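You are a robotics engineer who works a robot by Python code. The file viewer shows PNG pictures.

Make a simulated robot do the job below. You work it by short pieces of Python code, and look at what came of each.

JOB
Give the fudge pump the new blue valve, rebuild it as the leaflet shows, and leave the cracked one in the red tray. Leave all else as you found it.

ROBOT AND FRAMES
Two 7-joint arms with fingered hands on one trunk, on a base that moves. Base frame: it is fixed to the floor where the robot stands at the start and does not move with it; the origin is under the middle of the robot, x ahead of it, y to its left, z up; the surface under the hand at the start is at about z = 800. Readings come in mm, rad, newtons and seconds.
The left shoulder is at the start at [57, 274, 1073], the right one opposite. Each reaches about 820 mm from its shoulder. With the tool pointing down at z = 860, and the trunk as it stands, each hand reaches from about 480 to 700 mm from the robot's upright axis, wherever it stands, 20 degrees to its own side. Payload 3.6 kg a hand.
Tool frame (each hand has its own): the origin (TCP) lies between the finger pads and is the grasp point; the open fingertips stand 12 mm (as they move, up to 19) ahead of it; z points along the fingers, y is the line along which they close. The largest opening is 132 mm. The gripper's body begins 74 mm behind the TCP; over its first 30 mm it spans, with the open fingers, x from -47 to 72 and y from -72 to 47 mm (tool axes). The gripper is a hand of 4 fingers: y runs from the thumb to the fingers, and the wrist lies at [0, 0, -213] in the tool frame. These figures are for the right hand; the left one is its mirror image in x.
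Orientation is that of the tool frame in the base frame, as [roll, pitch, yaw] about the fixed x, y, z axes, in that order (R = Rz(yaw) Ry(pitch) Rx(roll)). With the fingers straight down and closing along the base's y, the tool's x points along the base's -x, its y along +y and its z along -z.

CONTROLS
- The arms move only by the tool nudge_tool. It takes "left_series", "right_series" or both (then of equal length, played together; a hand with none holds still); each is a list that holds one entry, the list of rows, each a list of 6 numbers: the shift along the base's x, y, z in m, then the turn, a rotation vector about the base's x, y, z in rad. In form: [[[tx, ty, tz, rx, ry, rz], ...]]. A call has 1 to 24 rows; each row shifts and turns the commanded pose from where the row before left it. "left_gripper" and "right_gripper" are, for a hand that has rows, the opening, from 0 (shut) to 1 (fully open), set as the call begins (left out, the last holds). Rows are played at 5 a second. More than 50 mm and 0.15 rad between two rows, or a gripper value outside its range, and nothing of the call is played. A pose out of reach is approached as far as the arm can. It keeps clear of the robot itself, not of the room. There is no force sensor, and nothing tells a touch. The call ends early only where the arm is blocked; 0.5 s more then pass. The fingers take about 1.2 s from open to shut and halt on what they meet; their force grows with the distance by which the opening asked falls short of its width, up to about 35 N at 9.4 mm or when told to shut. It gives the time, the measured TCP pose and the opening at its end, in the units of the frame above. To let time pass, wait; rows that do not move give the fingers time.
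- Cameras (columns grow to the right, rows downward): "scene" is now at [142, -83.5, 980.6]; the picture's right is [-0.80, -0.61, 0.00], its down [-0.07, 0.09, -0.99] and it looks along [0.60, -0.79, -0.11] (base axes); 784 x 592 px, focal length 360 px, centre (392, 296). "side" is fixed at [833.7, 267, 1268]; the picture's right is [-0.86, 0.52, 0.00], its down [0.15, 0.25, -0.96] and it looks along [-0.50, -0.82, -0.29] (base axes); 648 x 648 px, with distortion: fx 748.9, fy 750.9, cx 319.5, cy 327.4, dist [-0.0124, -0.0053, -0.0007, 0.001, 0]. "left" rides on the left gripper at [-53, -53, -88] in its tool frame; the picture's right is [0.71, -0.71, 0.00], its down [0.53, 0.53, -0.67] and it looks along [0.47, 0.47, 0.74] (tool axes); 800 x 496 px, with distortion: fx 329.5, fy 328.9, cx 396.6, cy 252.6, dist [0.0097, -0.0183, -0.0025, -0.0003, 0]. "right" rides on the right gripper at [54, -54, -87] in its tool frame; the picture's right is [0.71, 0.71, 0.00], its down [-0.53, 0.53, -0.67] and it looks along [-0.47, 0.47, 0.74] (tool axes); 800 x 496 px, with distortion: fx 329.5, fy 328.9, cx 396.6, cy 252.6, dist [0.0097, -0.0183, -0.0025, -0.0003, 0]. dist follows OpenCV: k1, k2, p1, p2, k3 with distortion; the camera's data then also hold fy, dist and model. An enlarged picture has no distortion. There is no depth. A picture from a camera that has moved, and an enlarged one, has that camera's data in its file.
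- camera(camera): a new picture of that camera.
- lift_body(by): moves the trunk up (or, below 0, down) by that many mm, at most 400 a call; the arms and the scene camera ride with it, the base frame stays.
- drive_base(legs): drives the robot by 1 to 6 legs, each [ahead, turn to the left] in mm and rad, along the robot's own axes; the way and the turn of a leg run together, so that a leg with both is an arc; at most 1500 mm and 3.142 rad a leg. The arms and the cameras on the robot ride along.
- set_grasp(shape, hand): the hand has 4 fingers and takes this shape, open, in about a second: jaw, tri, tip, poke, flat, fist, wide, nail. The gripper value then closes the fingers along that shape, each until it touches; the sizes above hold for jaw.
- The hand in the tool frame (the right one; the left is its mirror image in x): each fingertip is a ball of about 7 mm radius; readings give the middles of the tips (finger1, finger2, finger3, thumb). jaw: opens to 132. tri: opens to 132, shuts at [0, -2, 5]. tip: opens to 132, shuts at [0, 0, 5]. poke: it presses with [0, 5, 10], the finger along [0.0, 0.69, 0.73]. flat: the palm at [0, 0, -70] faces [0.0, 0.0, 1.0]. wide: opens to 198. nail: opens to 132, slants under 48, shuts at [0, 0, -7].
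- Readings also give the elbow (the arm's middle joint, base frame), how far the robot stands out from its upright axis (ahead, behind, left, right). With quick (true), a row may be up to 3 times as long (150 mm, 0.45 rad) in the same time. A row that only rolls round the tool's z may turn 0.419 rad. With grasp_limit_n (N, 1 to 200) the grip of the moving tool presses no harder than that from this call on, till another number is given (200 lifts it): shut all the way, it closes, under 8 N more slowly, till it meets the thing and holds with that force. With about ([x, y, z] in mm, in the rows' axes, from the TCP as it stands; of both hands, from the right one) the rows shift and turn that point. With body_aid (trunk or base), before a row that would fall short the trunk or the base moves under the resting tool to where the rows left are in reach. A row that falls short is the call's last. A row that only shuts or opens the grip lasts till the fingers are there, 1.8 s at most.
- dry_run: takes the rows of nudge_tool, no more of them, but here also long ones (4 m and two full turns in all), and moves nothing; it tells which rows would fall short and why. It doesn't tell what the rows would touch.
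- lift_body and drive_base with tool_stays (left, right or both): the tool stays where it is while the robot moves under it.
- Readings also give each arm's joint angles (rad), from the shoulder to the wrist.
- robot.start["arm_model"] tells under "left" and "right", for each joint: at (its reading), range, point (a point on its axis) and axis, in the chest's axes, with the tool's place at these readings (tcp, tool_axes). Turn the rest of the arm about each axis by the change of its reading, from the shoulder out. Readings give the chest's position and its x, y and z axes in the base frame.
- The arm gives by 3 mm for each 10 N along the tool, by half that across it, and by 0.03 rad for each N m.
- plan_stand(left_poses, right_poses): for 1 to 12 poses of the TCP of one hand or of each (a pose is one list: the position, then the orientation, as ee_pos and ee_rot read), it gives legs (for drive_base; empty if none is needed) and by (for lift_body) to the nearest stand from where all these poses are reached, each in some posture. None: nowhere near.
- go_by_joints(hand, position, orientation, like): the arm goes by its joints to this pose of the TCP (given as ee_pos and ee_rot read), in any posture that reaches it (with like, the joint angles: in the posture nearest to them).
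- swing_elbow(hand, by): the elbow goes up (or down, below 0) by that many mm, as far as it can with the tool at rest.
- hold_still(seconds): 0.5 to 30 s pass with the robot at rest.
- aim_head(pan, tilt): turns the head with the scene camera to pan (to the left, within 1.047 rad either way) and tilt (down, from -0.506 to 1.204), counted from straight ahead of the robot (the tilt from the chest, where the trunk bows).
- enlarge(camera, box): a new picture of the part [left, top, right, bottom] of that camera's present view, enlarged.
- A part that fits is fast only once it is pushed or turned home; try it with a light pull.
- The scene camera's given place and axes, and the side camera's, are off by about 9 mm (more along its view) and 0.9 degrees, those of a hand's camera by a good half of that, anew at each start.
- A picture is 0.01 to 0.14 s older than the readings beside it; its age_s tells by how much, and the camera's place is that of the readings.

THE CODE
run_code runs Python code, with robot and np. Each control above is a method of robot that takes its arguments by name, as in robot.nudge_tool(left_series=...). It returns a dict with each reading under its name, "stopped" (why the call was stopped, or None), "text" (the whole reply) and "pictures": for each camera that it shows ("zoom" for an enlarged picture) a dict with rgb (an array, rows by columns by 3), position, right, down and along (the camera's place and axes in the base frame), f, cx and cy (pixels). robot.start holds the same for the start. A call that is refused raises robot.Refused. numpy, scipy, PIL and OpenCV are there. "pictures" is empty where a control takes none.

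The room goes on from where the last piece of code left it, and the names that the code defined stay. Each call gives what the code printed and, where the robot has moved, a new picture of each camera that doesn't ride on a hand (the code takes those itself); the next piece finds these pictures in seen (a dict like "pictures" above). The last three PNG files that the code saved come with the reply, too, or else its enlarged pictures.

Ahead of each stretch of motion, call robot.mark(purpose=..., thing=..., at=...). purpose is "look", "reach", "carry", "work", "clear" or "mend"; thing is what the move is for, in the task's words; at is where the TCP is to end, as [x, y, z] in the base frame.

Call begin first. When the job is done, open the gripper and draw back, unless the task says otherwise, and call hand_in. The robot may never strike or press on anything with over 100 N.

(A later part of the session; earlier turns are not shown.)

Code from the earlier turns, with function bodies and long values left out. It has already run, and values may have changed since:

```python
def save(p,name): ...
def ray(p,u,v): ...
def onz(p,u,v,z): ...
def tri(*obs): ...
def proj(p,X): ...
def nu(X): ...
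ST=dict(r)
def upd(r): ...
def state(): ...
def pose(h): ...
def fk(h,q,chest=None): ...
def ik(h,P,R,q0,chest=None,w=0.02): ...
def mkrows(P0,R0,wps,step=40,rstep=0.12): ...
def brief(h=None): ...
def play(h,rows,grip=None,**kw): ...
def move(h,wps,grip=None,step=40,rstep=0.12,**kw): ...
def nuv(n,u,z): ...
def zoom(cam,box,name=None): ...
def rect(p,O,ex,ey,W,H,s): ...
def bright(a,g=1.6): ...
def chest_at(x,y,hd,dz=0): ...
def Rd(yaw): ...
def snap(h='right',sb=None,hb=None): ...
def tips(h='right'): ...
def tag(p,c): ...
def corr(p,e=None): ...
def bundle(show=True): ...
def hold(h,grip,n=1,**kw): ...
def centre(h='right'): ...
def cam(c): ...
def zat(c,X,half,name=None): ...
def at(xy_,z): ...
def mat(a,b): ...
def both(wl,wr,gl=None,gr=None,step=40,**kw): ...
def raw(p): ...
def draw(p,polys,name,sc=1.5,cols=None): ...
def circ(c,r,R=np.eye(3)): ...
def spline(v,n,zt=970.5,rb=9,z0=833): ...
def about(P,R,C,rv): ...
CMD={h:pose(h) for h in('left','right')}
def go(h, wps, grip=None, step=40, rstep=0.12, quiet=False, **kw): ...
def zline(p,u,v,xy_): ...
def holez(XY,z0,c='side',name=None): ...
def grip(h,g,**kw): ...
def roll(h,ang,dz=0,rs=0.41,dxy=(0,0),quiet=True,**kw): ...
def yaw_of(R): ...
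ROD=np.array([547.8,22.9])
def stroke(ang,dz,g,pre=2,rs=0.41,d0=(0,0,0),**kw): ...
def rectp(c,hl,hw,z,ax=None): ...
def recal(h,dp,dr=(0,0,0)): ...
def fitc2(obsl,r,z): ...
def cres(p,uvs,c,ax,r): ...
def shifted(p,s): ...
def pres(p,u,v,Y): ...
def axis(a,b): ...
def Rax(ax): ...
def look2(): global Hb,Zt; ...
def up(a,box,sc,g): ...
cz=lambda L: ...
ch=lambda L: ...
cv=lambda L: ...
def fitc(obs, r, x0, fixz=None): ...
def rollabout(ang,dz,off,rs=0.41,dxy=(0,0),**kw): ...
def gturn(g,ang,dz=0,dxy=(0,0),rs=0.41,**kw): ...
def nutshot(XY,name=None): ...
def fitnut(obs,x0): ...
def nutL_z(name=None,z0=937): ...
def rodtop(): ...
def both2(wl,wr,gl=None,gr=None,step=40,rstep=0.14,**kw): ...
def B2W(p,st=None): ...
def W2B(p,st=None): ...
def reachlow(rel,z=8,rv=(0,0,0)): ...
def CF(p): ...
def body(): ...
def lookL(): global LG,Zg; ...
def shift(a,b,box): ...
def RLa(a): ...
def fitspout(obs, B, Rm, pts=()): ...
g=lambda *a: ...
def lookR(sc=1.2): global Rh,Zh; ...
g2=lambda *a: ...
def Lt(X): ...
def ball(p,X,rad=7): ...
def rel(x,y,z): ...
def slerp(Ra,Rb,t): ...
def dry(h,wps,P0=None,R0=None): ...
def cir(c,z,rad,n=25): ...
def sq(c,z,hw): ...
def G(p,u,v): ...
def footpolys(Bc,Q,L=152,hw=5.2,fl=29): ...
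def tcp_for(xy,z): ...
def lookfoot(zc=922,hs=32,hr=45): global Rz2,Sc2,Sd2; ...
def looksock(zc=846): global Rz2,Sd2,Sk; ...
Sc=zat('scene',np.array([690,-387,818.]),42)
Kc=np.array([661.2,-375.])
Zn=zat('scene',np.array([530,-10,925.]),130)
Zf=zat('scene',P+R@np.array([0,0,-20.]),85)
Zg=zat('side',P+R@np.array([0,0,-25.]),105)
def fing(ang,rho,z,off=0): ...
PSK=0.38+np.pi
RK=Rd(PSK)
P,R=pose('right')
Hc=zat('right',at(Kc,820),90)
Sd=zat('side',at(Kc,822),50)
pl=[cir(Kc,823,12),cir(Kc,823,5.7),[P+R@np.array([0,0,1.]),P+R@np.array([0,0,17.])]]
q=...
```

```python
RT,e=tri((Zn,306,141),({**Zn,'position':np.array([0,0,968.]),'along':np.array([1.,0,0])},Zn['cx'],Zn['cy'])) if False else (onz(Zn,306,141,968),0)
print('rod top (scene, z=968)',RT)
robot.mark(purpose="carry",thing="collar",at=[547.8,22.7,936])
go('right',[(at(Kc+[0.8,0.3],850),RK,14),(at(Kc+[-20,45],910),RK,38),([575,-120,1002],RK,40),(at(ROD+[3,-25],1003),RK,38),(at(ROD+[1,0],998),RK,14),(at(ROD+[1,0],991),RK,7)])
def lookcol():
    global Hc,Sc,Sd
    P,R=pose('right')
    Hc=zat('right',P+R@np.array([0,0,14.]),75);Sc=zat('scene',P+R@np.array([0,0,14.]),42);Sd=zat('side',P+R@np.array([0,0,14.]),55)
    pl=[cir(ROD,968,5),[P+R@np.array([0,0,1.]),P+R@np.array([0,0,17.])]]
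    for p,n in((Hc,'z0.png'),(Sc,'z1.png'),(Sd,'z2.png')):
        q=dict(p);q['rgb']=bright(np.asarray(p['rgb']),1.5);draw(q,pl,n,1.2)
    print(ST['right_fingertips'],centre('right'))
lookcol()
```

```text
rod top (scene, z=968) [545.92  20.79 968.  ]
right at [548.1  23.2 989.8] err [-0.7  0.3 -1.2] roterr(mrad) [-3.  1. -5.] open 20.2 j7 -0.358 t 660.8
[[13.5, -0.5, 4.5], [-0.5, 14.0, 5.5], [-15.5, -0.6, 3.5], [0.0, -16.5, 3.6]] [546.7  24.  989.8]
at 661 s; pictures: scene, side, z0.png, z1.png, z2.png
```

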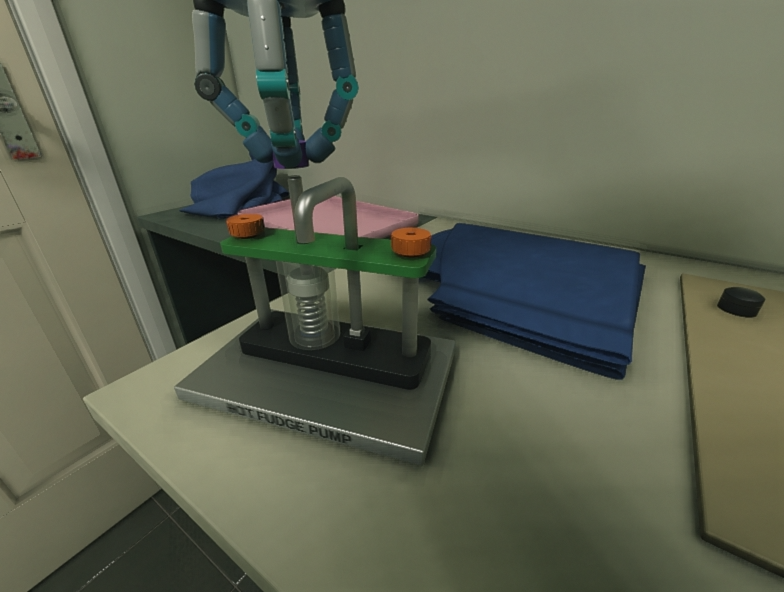

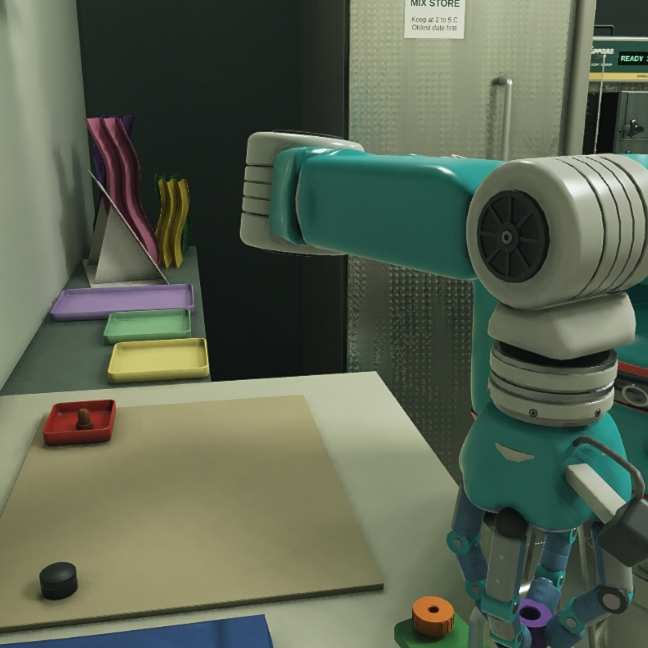

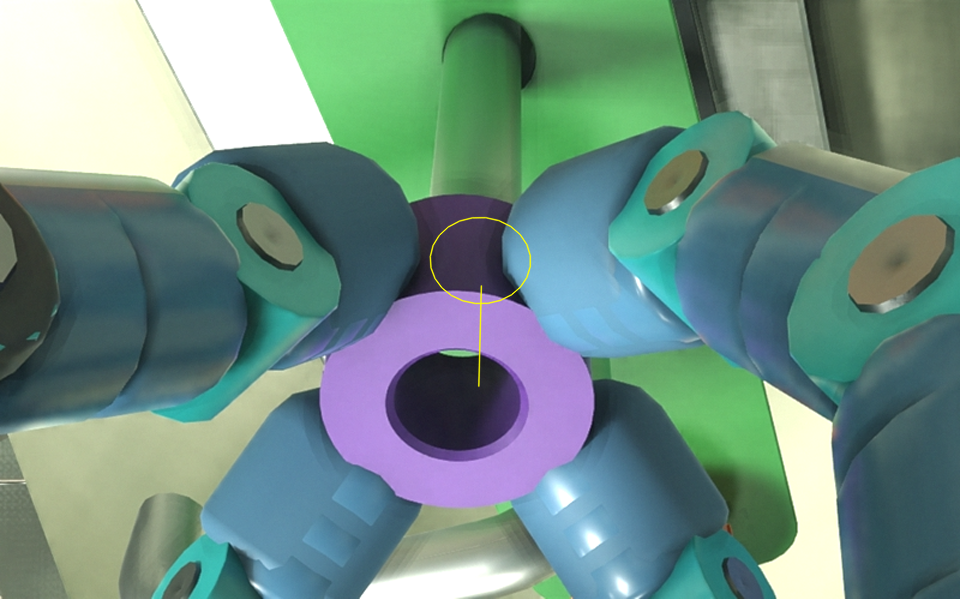

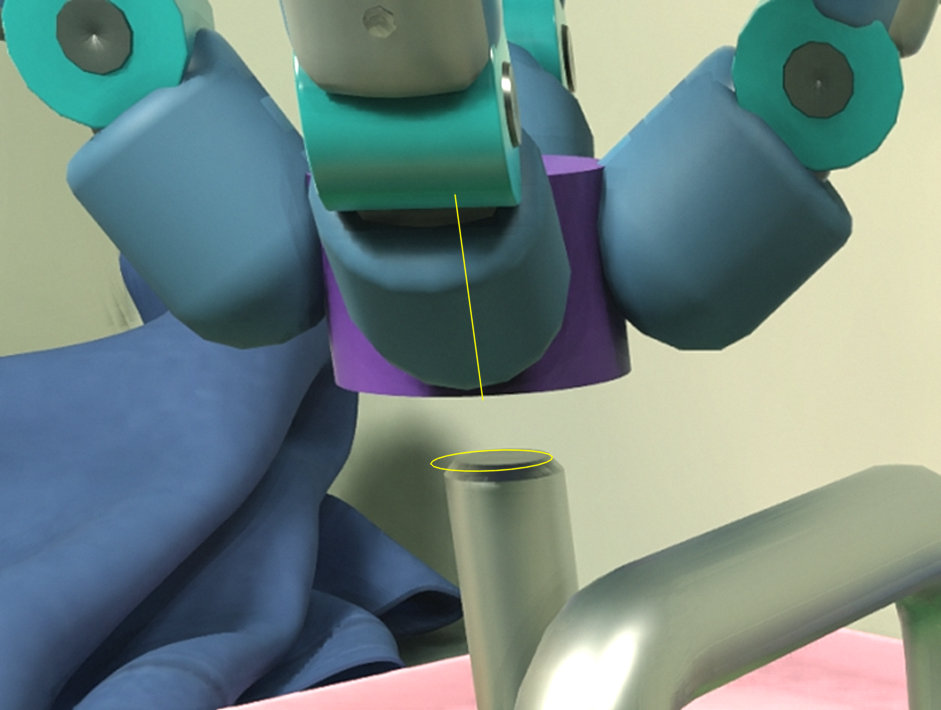

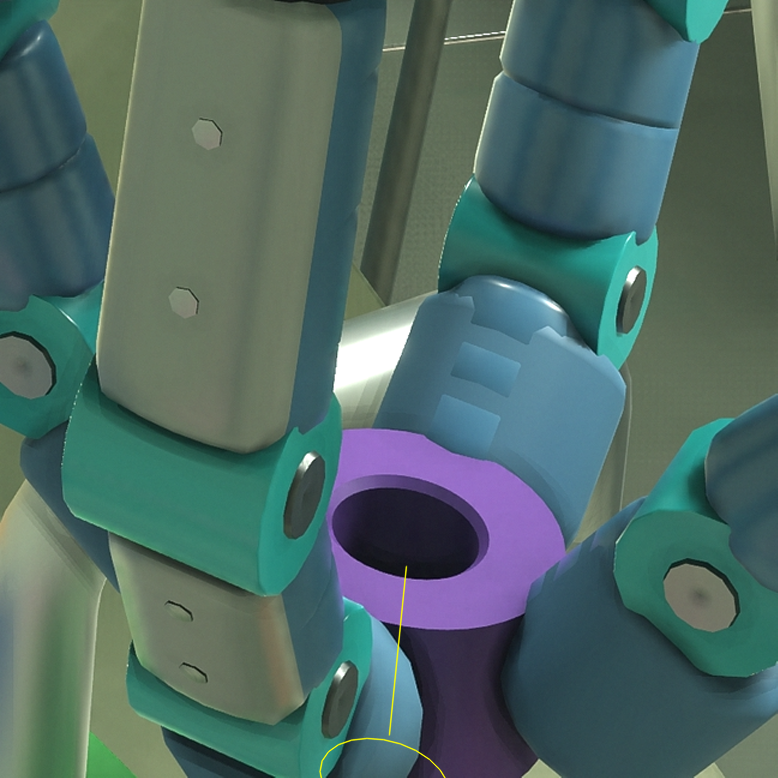

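```python
P,R=pose('right')
ct,e=tri(G(Hc,457,404),G(Sd,410,527));print('collar top',ct,e,R.T@(ct-P))
rt,e=tri(G(Sc,504,461),G(Rz2,437,152));print('rod top',rt,e)
rt2,e=tri(G(Sc,504,461),G(Hc,472,262));print('rod top',rt2,e)
for dz in (0,):
    print('collar bottom by scene at x of top',[ (x_, (lambda o,d:(o+d*(x_-o[0])/d[0]).round(1))(*ray(*G(Sc,483,379)))) for x_ in (545.5,546.5,547.5)])
pl=[cir(ct,ct[2],12),cir(ct,ct[2]-16,12),cir(ct,ct[2],6.3),cir(rt,rt[2]-1,5),cir(rt,919,5)]
for p,n in((Hc,'z0.png'),(Sc,'z1.png'),(Sd,'z2.png')):
    q=dict(p);q['rgb']=bright(np.asarray(p['rgb']),1.5);draw(q,pl,n,1.2)
```

```text
collar top [546.1  22.2 990.2] [0.7, 0.7] [-2.23  0.2  -0.4 ]
rod top [547.6  23.2 967.4] [1.5, 1.5]
rod top [547.3  22.2 967.7] [0.7, 0.7]
collar bottom by scene at x of top [(545.5, array([545.5,  21.5, 974.9])), (546.5, array([546.5,  22. , 974.7])), (547.5, array([547.5,  22.5, 974.6]))]
at 661 s; pictures: z0.png, z1.png, z2.png
```

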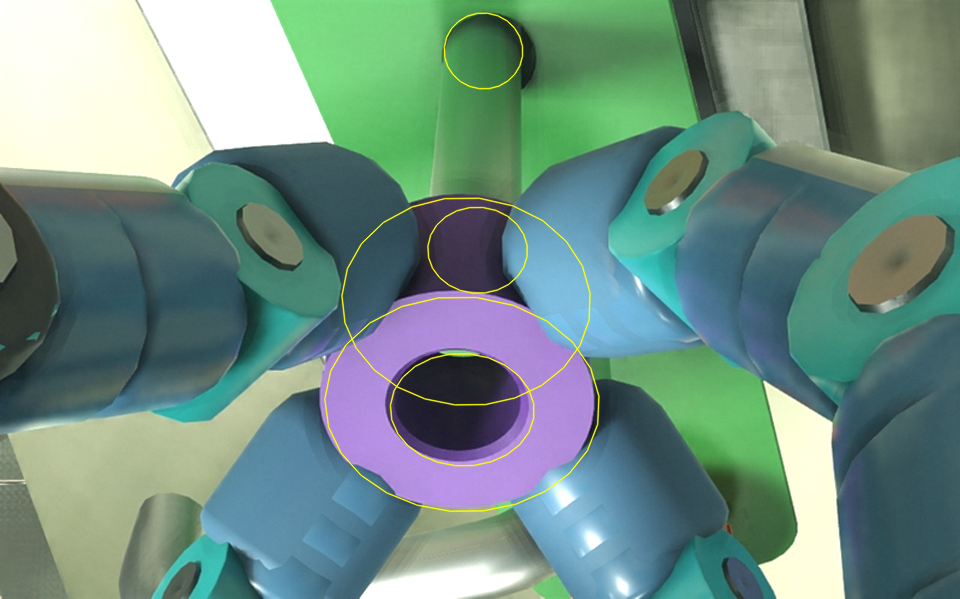

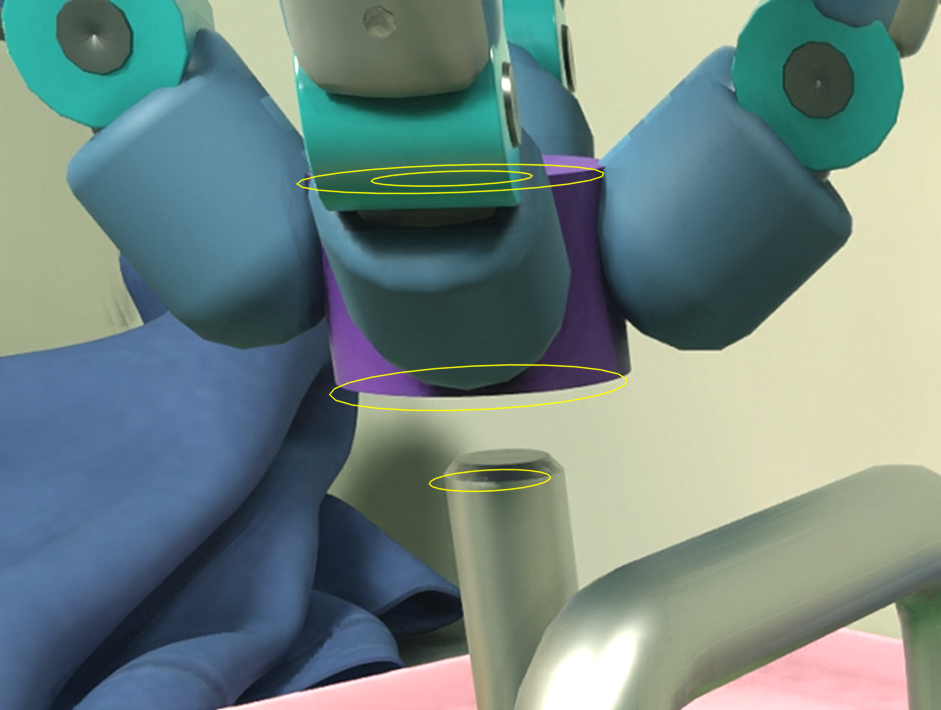

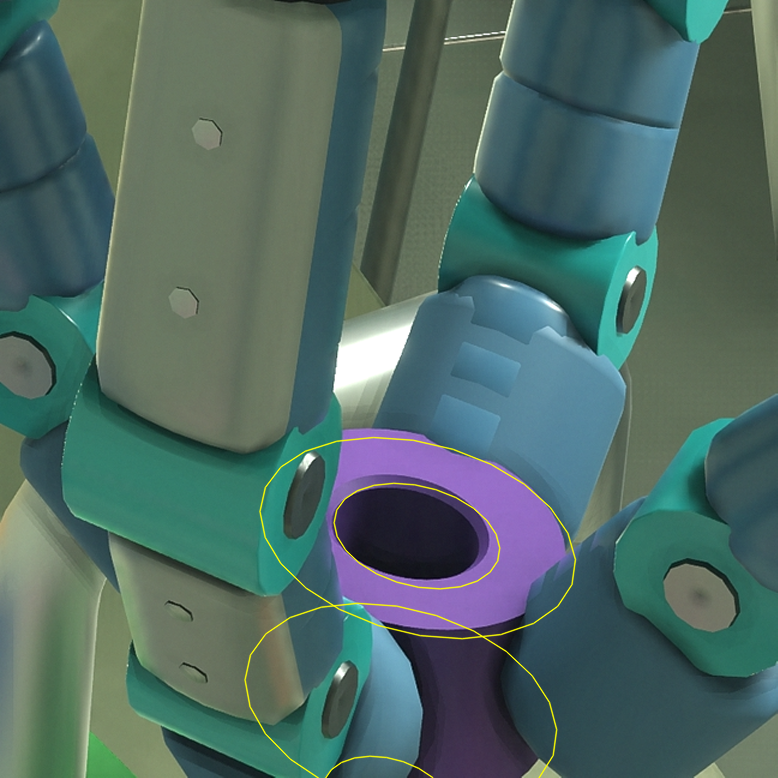

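```python
P0=CMD['right'][0]
go('right',[(P0+[1.0,-0.35,-3],RK,3),(P0+[1.0,-0.35,-18],RK,3)])
lookcol()
```

```text
right at [548.7  21.5 973.1] err [-1.1 -1.   0.1] roterr(mrad) [-2. -1. -5.] open 20.2 j7 -0.353 t 662.5
[[13.5, -0.5, 4.5], [-0.5, 14.0, 5.5], [-15.5, -0.6, 3.5], [0.0, -16.5, 3.6]] [547.3  22.3 973.1]
at 663 s; pictures: scene, side, z0.png, z1.png, z2.png
```

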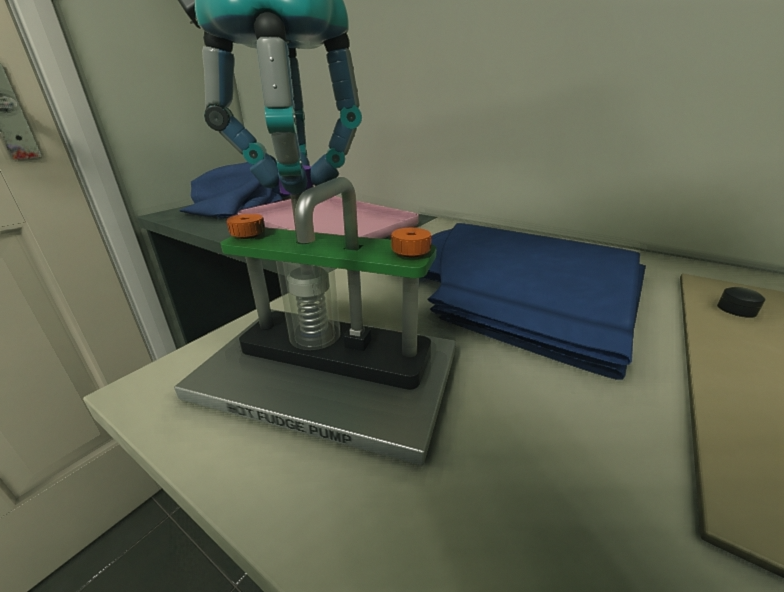

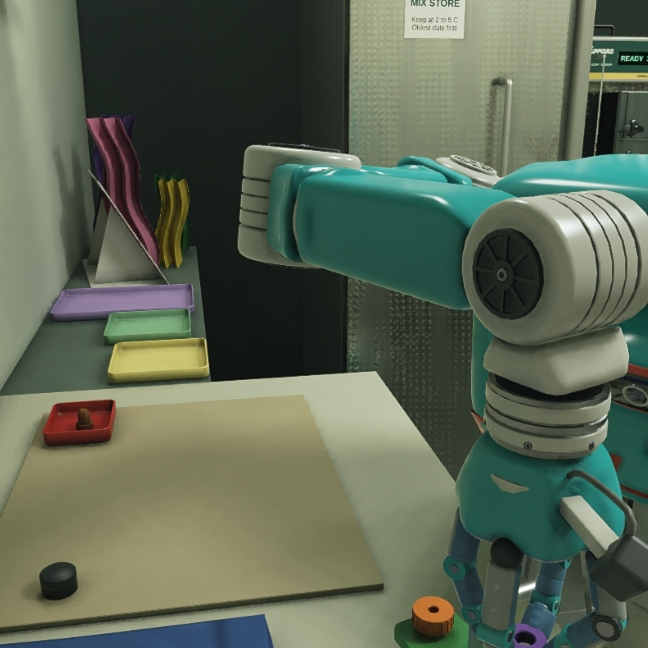

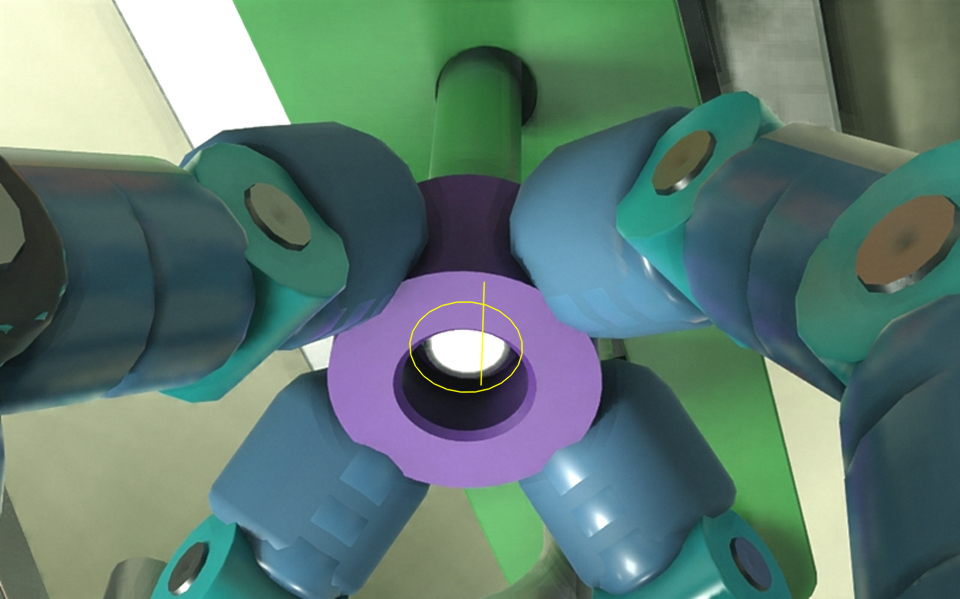

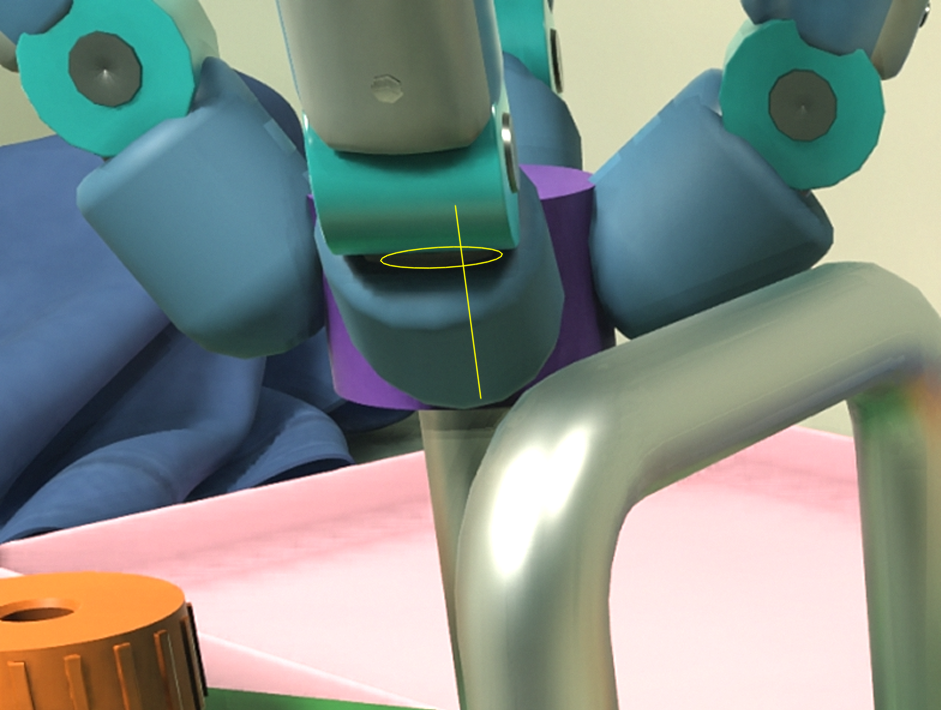

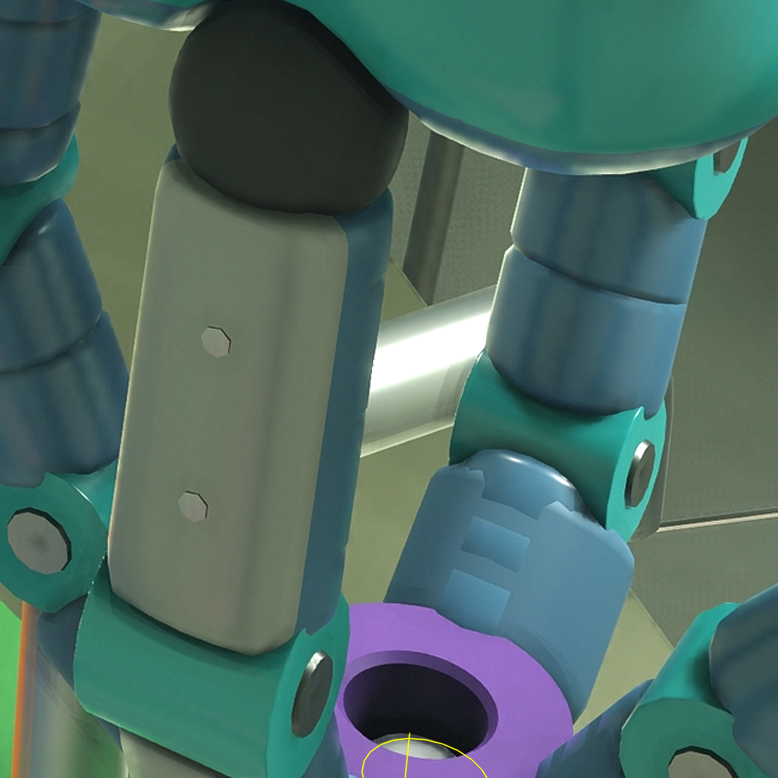

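```python
P0=CMD['right'][0]
go('right',[(np.array([P0[0],P0[1]+0.5,942]),RK,8),(np.array([P0[0],P0[1]+0.5,934]),RK,4)])
P,R=pose('right')
Hc=zat('right',P+R@np.array([0,0,-8.]),130);Sc=zat('scene',P+R@np.array([0,0,-10.]),75)
for p,n in((Hc,'z0.png'),(Sc,'z1.png')):
    q=dict(p);q['rgb']=bright(np.asarray(p['rgb']),1.5);draw(q,[cir(ROD,918.7,12)],n,1.2)
print(ST['right_fingertips'])
```

```text
right at [547.6  21.5 934. ] err [-2.2 -1.5  0. ] roterr(mrad) [-2. -1. -5.] open 20.2 j7 -0.344 t 664.2
[[13.5, -0.5, 4.5], [-0.5, 14.0, 5.5], [-15.5, -0.6, 3.5], [0.0, -16.5, 3.6]]
at 664 s; pictures: scene, side, z0.png, z1.png
```

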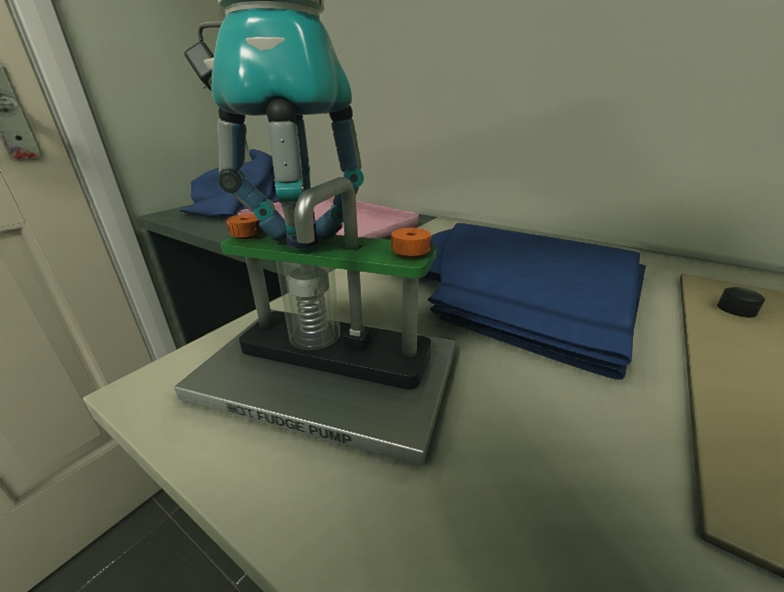

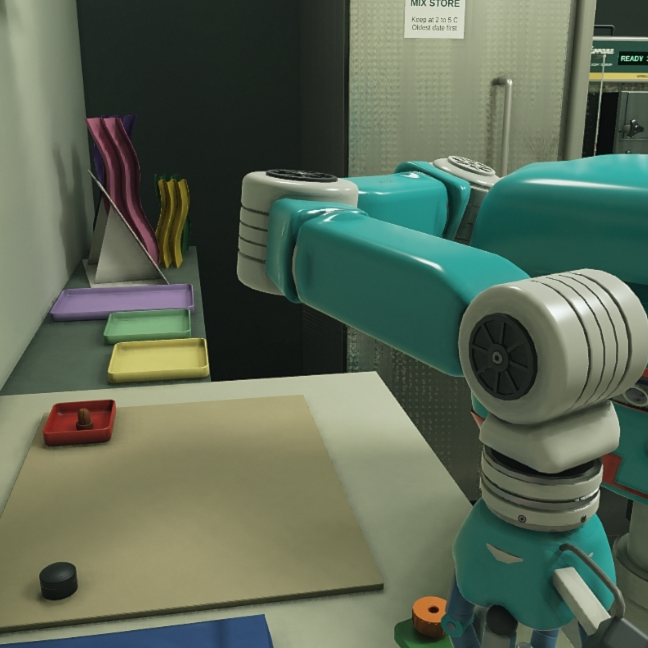

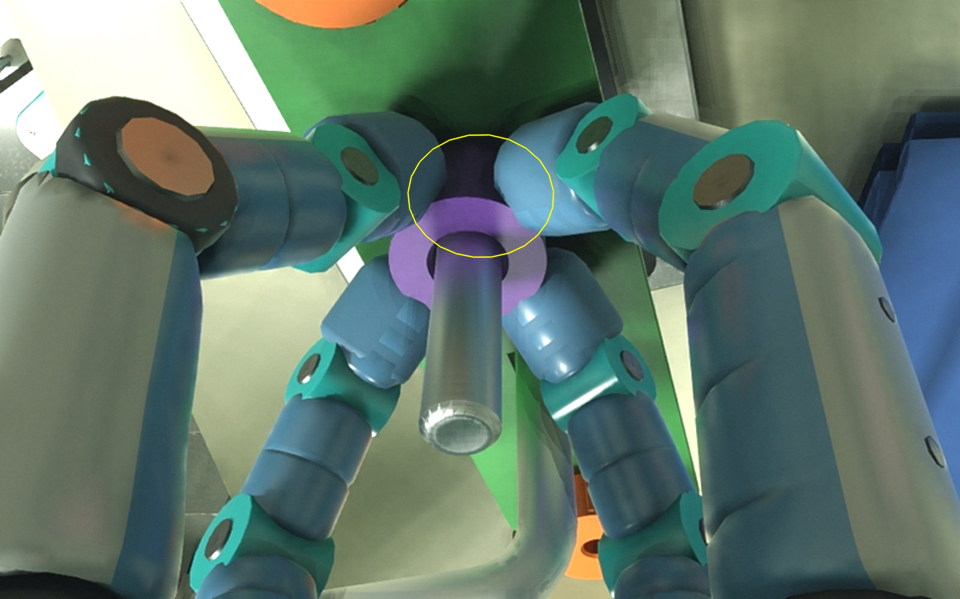

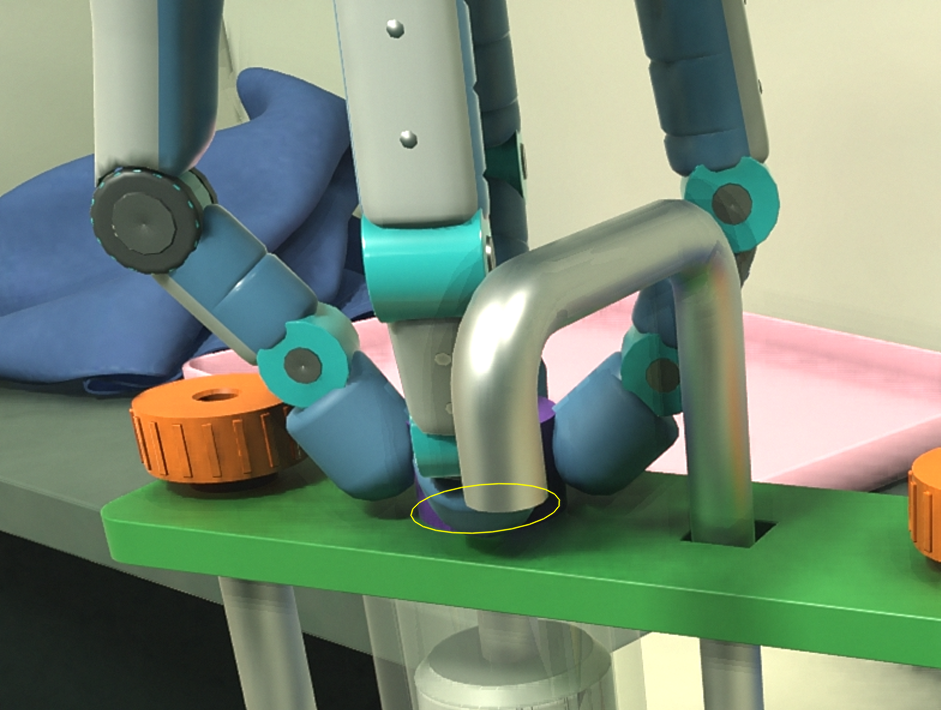

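```python
P0=CMD['right'][0]
robot.mark(purpose="clear",thing="collar",at=[548,23,1000])
hold('right',0.23)
go('right',[(P0+[0.7,0.7,20],RK,10),(np.array([P0[0]+0.7,P0[1]+0.7,1000]),RK,20)])
Zc1=zat('scene',np.array([540,10,925.]),85);save(Zc1,'z2.png')
Kk=np.array([723,-400.5])
robot.mark(purpose="reach",thing="knob",at=[723,-400.5,822])
go('right',[([580,-120,1000],RK,38),(at(Kk+[-25,50],905),RK,40),(at(Kk+[1,0.5],866),RK,28),(at(Kk+[1.5,0.7],849),RK,12)],grip=0.36)
P,R=pose('right')
Hc=zat('right',at(Kk,822),100);Sd=zat('side',at(Kk,830),50)
pl=[cir(Kk,826,17),[P+R@np.array([0,0,5.]),P+R@np.array([0,0,23.])]]
for p,n in((Hc,'z0.png'),(Sd,'z1.png')):
    q=dict(p);q['rgb']=bright(np.asarray(p['rgb']),1.3);draw(q,pl,n,1.2)
save(Zc1,'z2.png')
```

```text
right pos [549.6, 22.3, 932.8] rot [3.139, 0.0, 0.375] open 30.7 q [1.703, 0.225, -1.335, 1.262, -1.489, 1.525, -0.347]
 tips [[20.9, 0.2, 5.1], [-0.1, 21.1, 4.8], [-20.7, -0.1, 4.2], [-1.1, -20.4, 5.4]] centre [549.8  22.  932.8]
right at [ 549.8   22.7 1000.3] err [-0.7 -1.   0.3] roterr(mrad) [-1. -1. -5.] open 31.8 j7 -0.365 t 667.1
right at [ 724.3 -400.8  848.1] err [-0.2 -1.  -0.9] roterr(mrad) [-2. -1. -5.] open 48.3 j7 -1.169 t 670.8
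at 671 s; pictures: scene, side, z0.png, z1.png, z2.png
```

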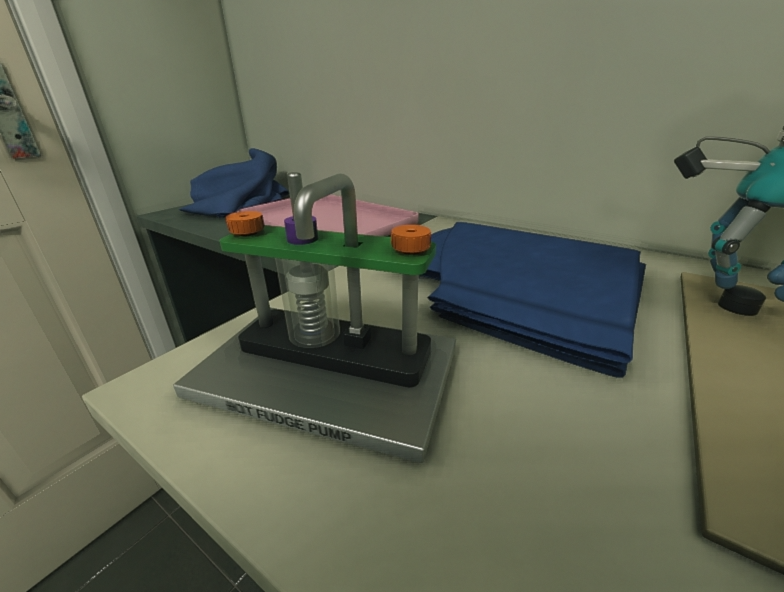

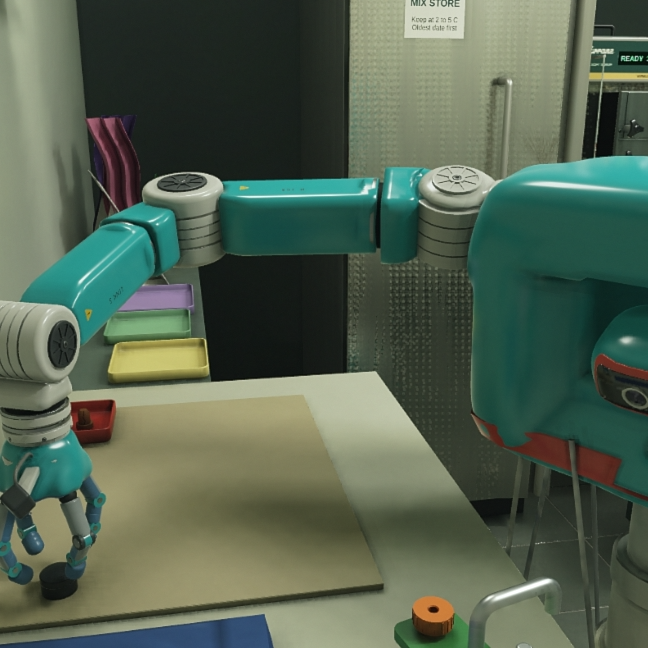

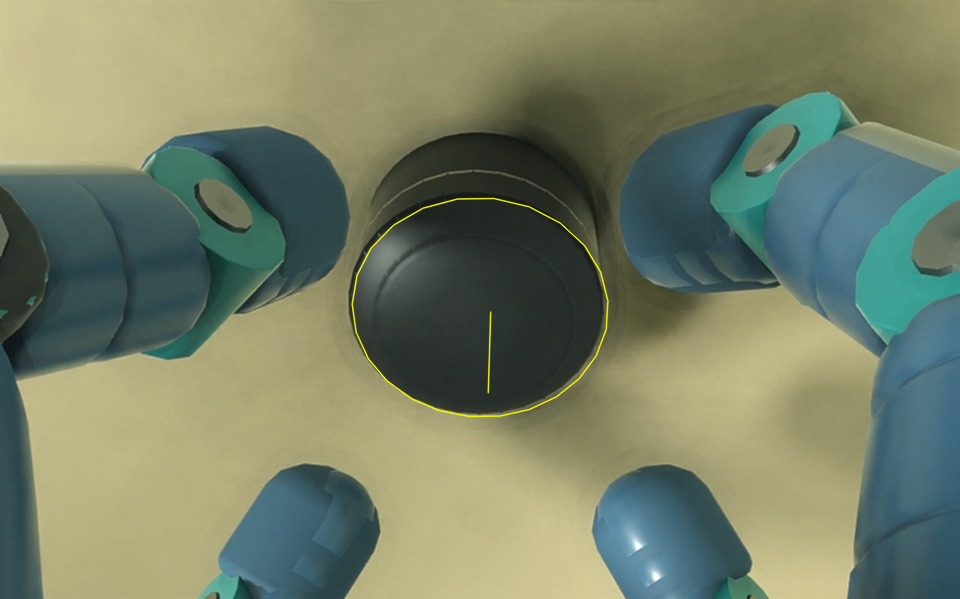

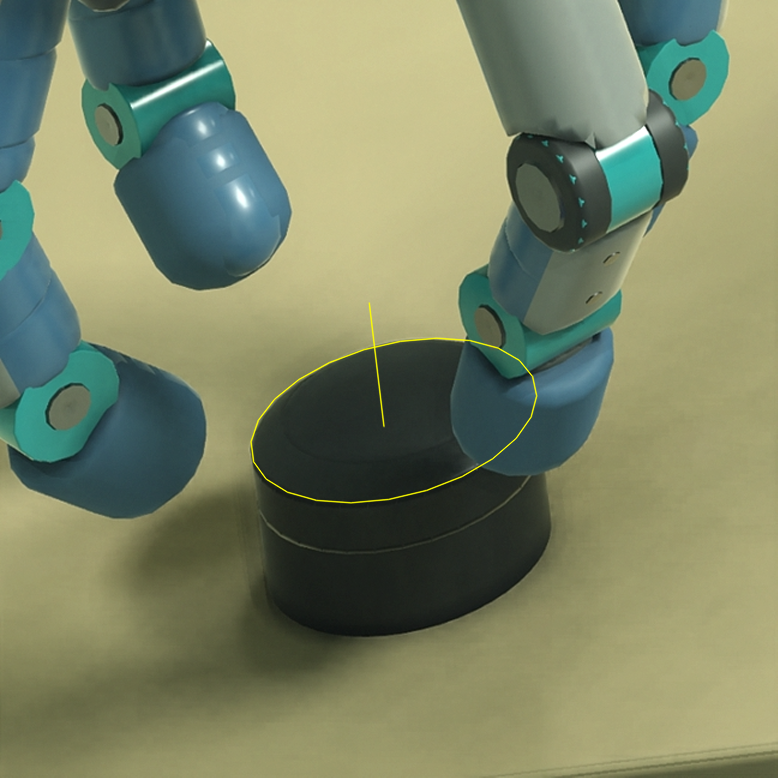

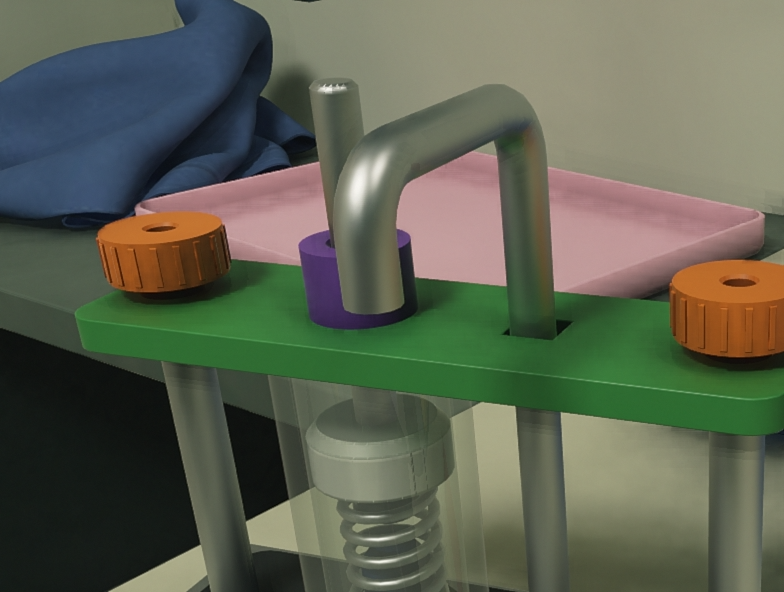

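```python
go('right',[(at(Kk+[0,0.9],823),RK,9)])
hold('right',0,grasp_limit_n=30)
P,R=pose('right')
Hc=zat('right',at(Kk,822),100);Sd=zat('side',at(Kk,822),50)
pl=[cir(Kk,826,17),[P+R@np.array([0,0,-3.]),P+R@np.array([0,0,16.])]]
for p,n in((Hc,'z0.png'),(Sd,'z1.png')):
    q=dict(p);q['rgb']=bright(np.asarray(p['rgb']),1.6);draw(q,pl,n,1.2)
```

```text
right at [ 722.5 -399.3  822.2] err [-0.5  0.3 -0.8] roterr(mrad) [-2. -1. -5.] open 48.3 j7 -1.166 t 671.8
right pos [722.5, -399.5, 822.3] rot [3.139, 0.0, 0.375] open 29.1 q [1.213, 1.152, -1.349, 1.452, -1.562, 1.297, -1.166]
 tips [[18.5, -0.6, 4.7], [0.4, 18.9, 4.5], [-21.9, 0.5, 5.3], [0.4, -19.8, 5.2]] centre [ 720.8 -399.7  822.3]
at 673 s; pictures: scene, side, z0.png, z1.png
```

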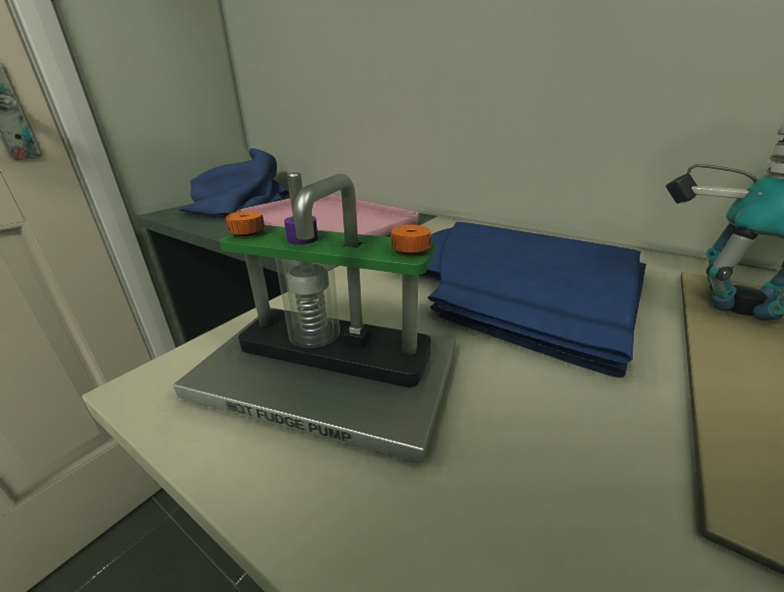

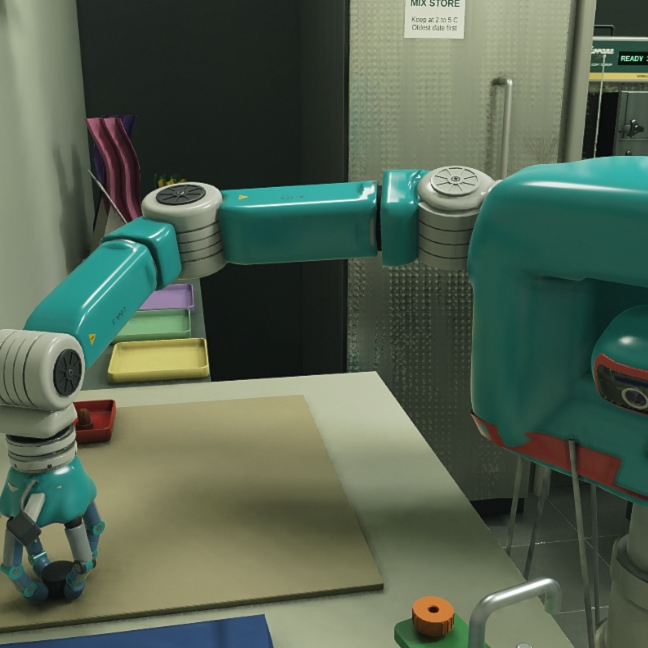

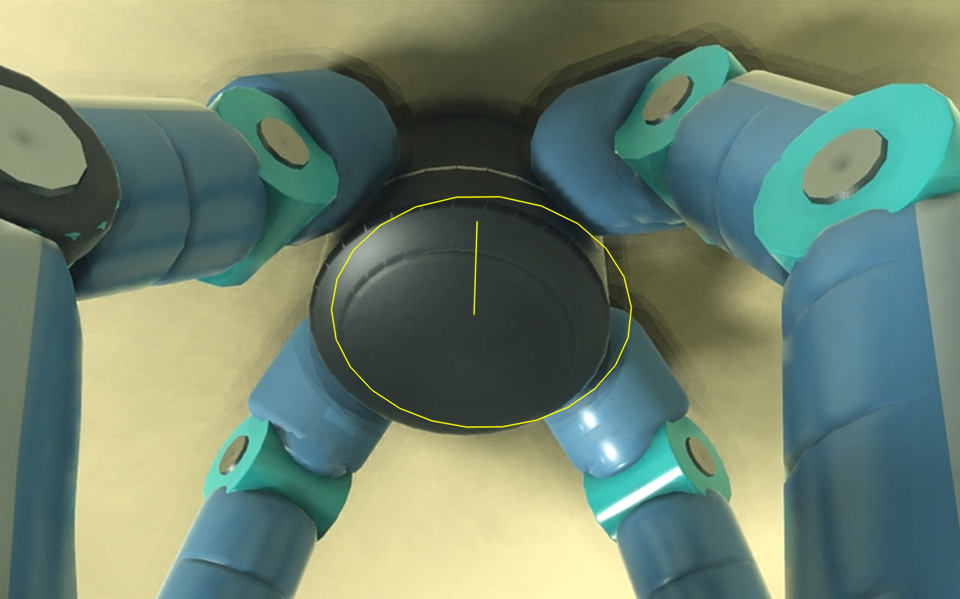

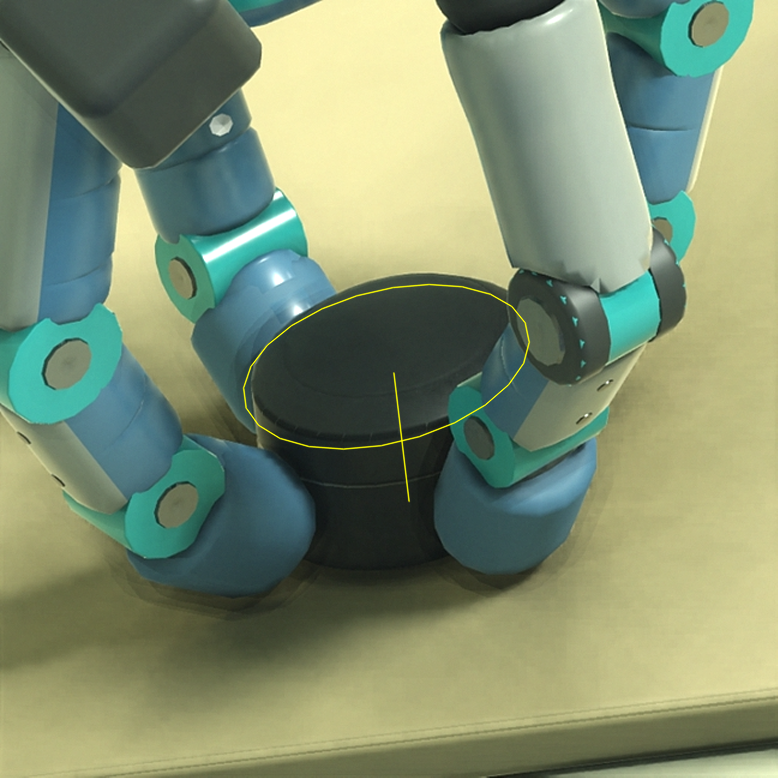

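```python
robot.mark(purpose="carry",thing="knob",at=[549,22.4,968])
T=np.array([549.8,22.6])
go('right',[(at(Kk+[0,0.9],848),RK,14),(at(Kk+[-25,50],910),RK,38),([580,-120,1002],RK,40),(at(T+[2,-25],1002),RK,38),(at(T,996),RK,14),(at(T,989),RK,7)])
lookcol()
```

```text
right at [547.5  22.1 986.5] err [-2.3 -0.5 -2.5] roterr(mrad) [-3.  1. -5.] open 29.5 j7 -0.354 t 677.4
[[18.5, -0.6, 4.7], [0.7, 18.1, 3.7], [-19.6, -0.2, 3.2], [0.0, -19.7, 3.9]] [546.7  22.6 986.5]
at 677 s; pictures: scene, side, z0.png, z1.png, z2.png
```

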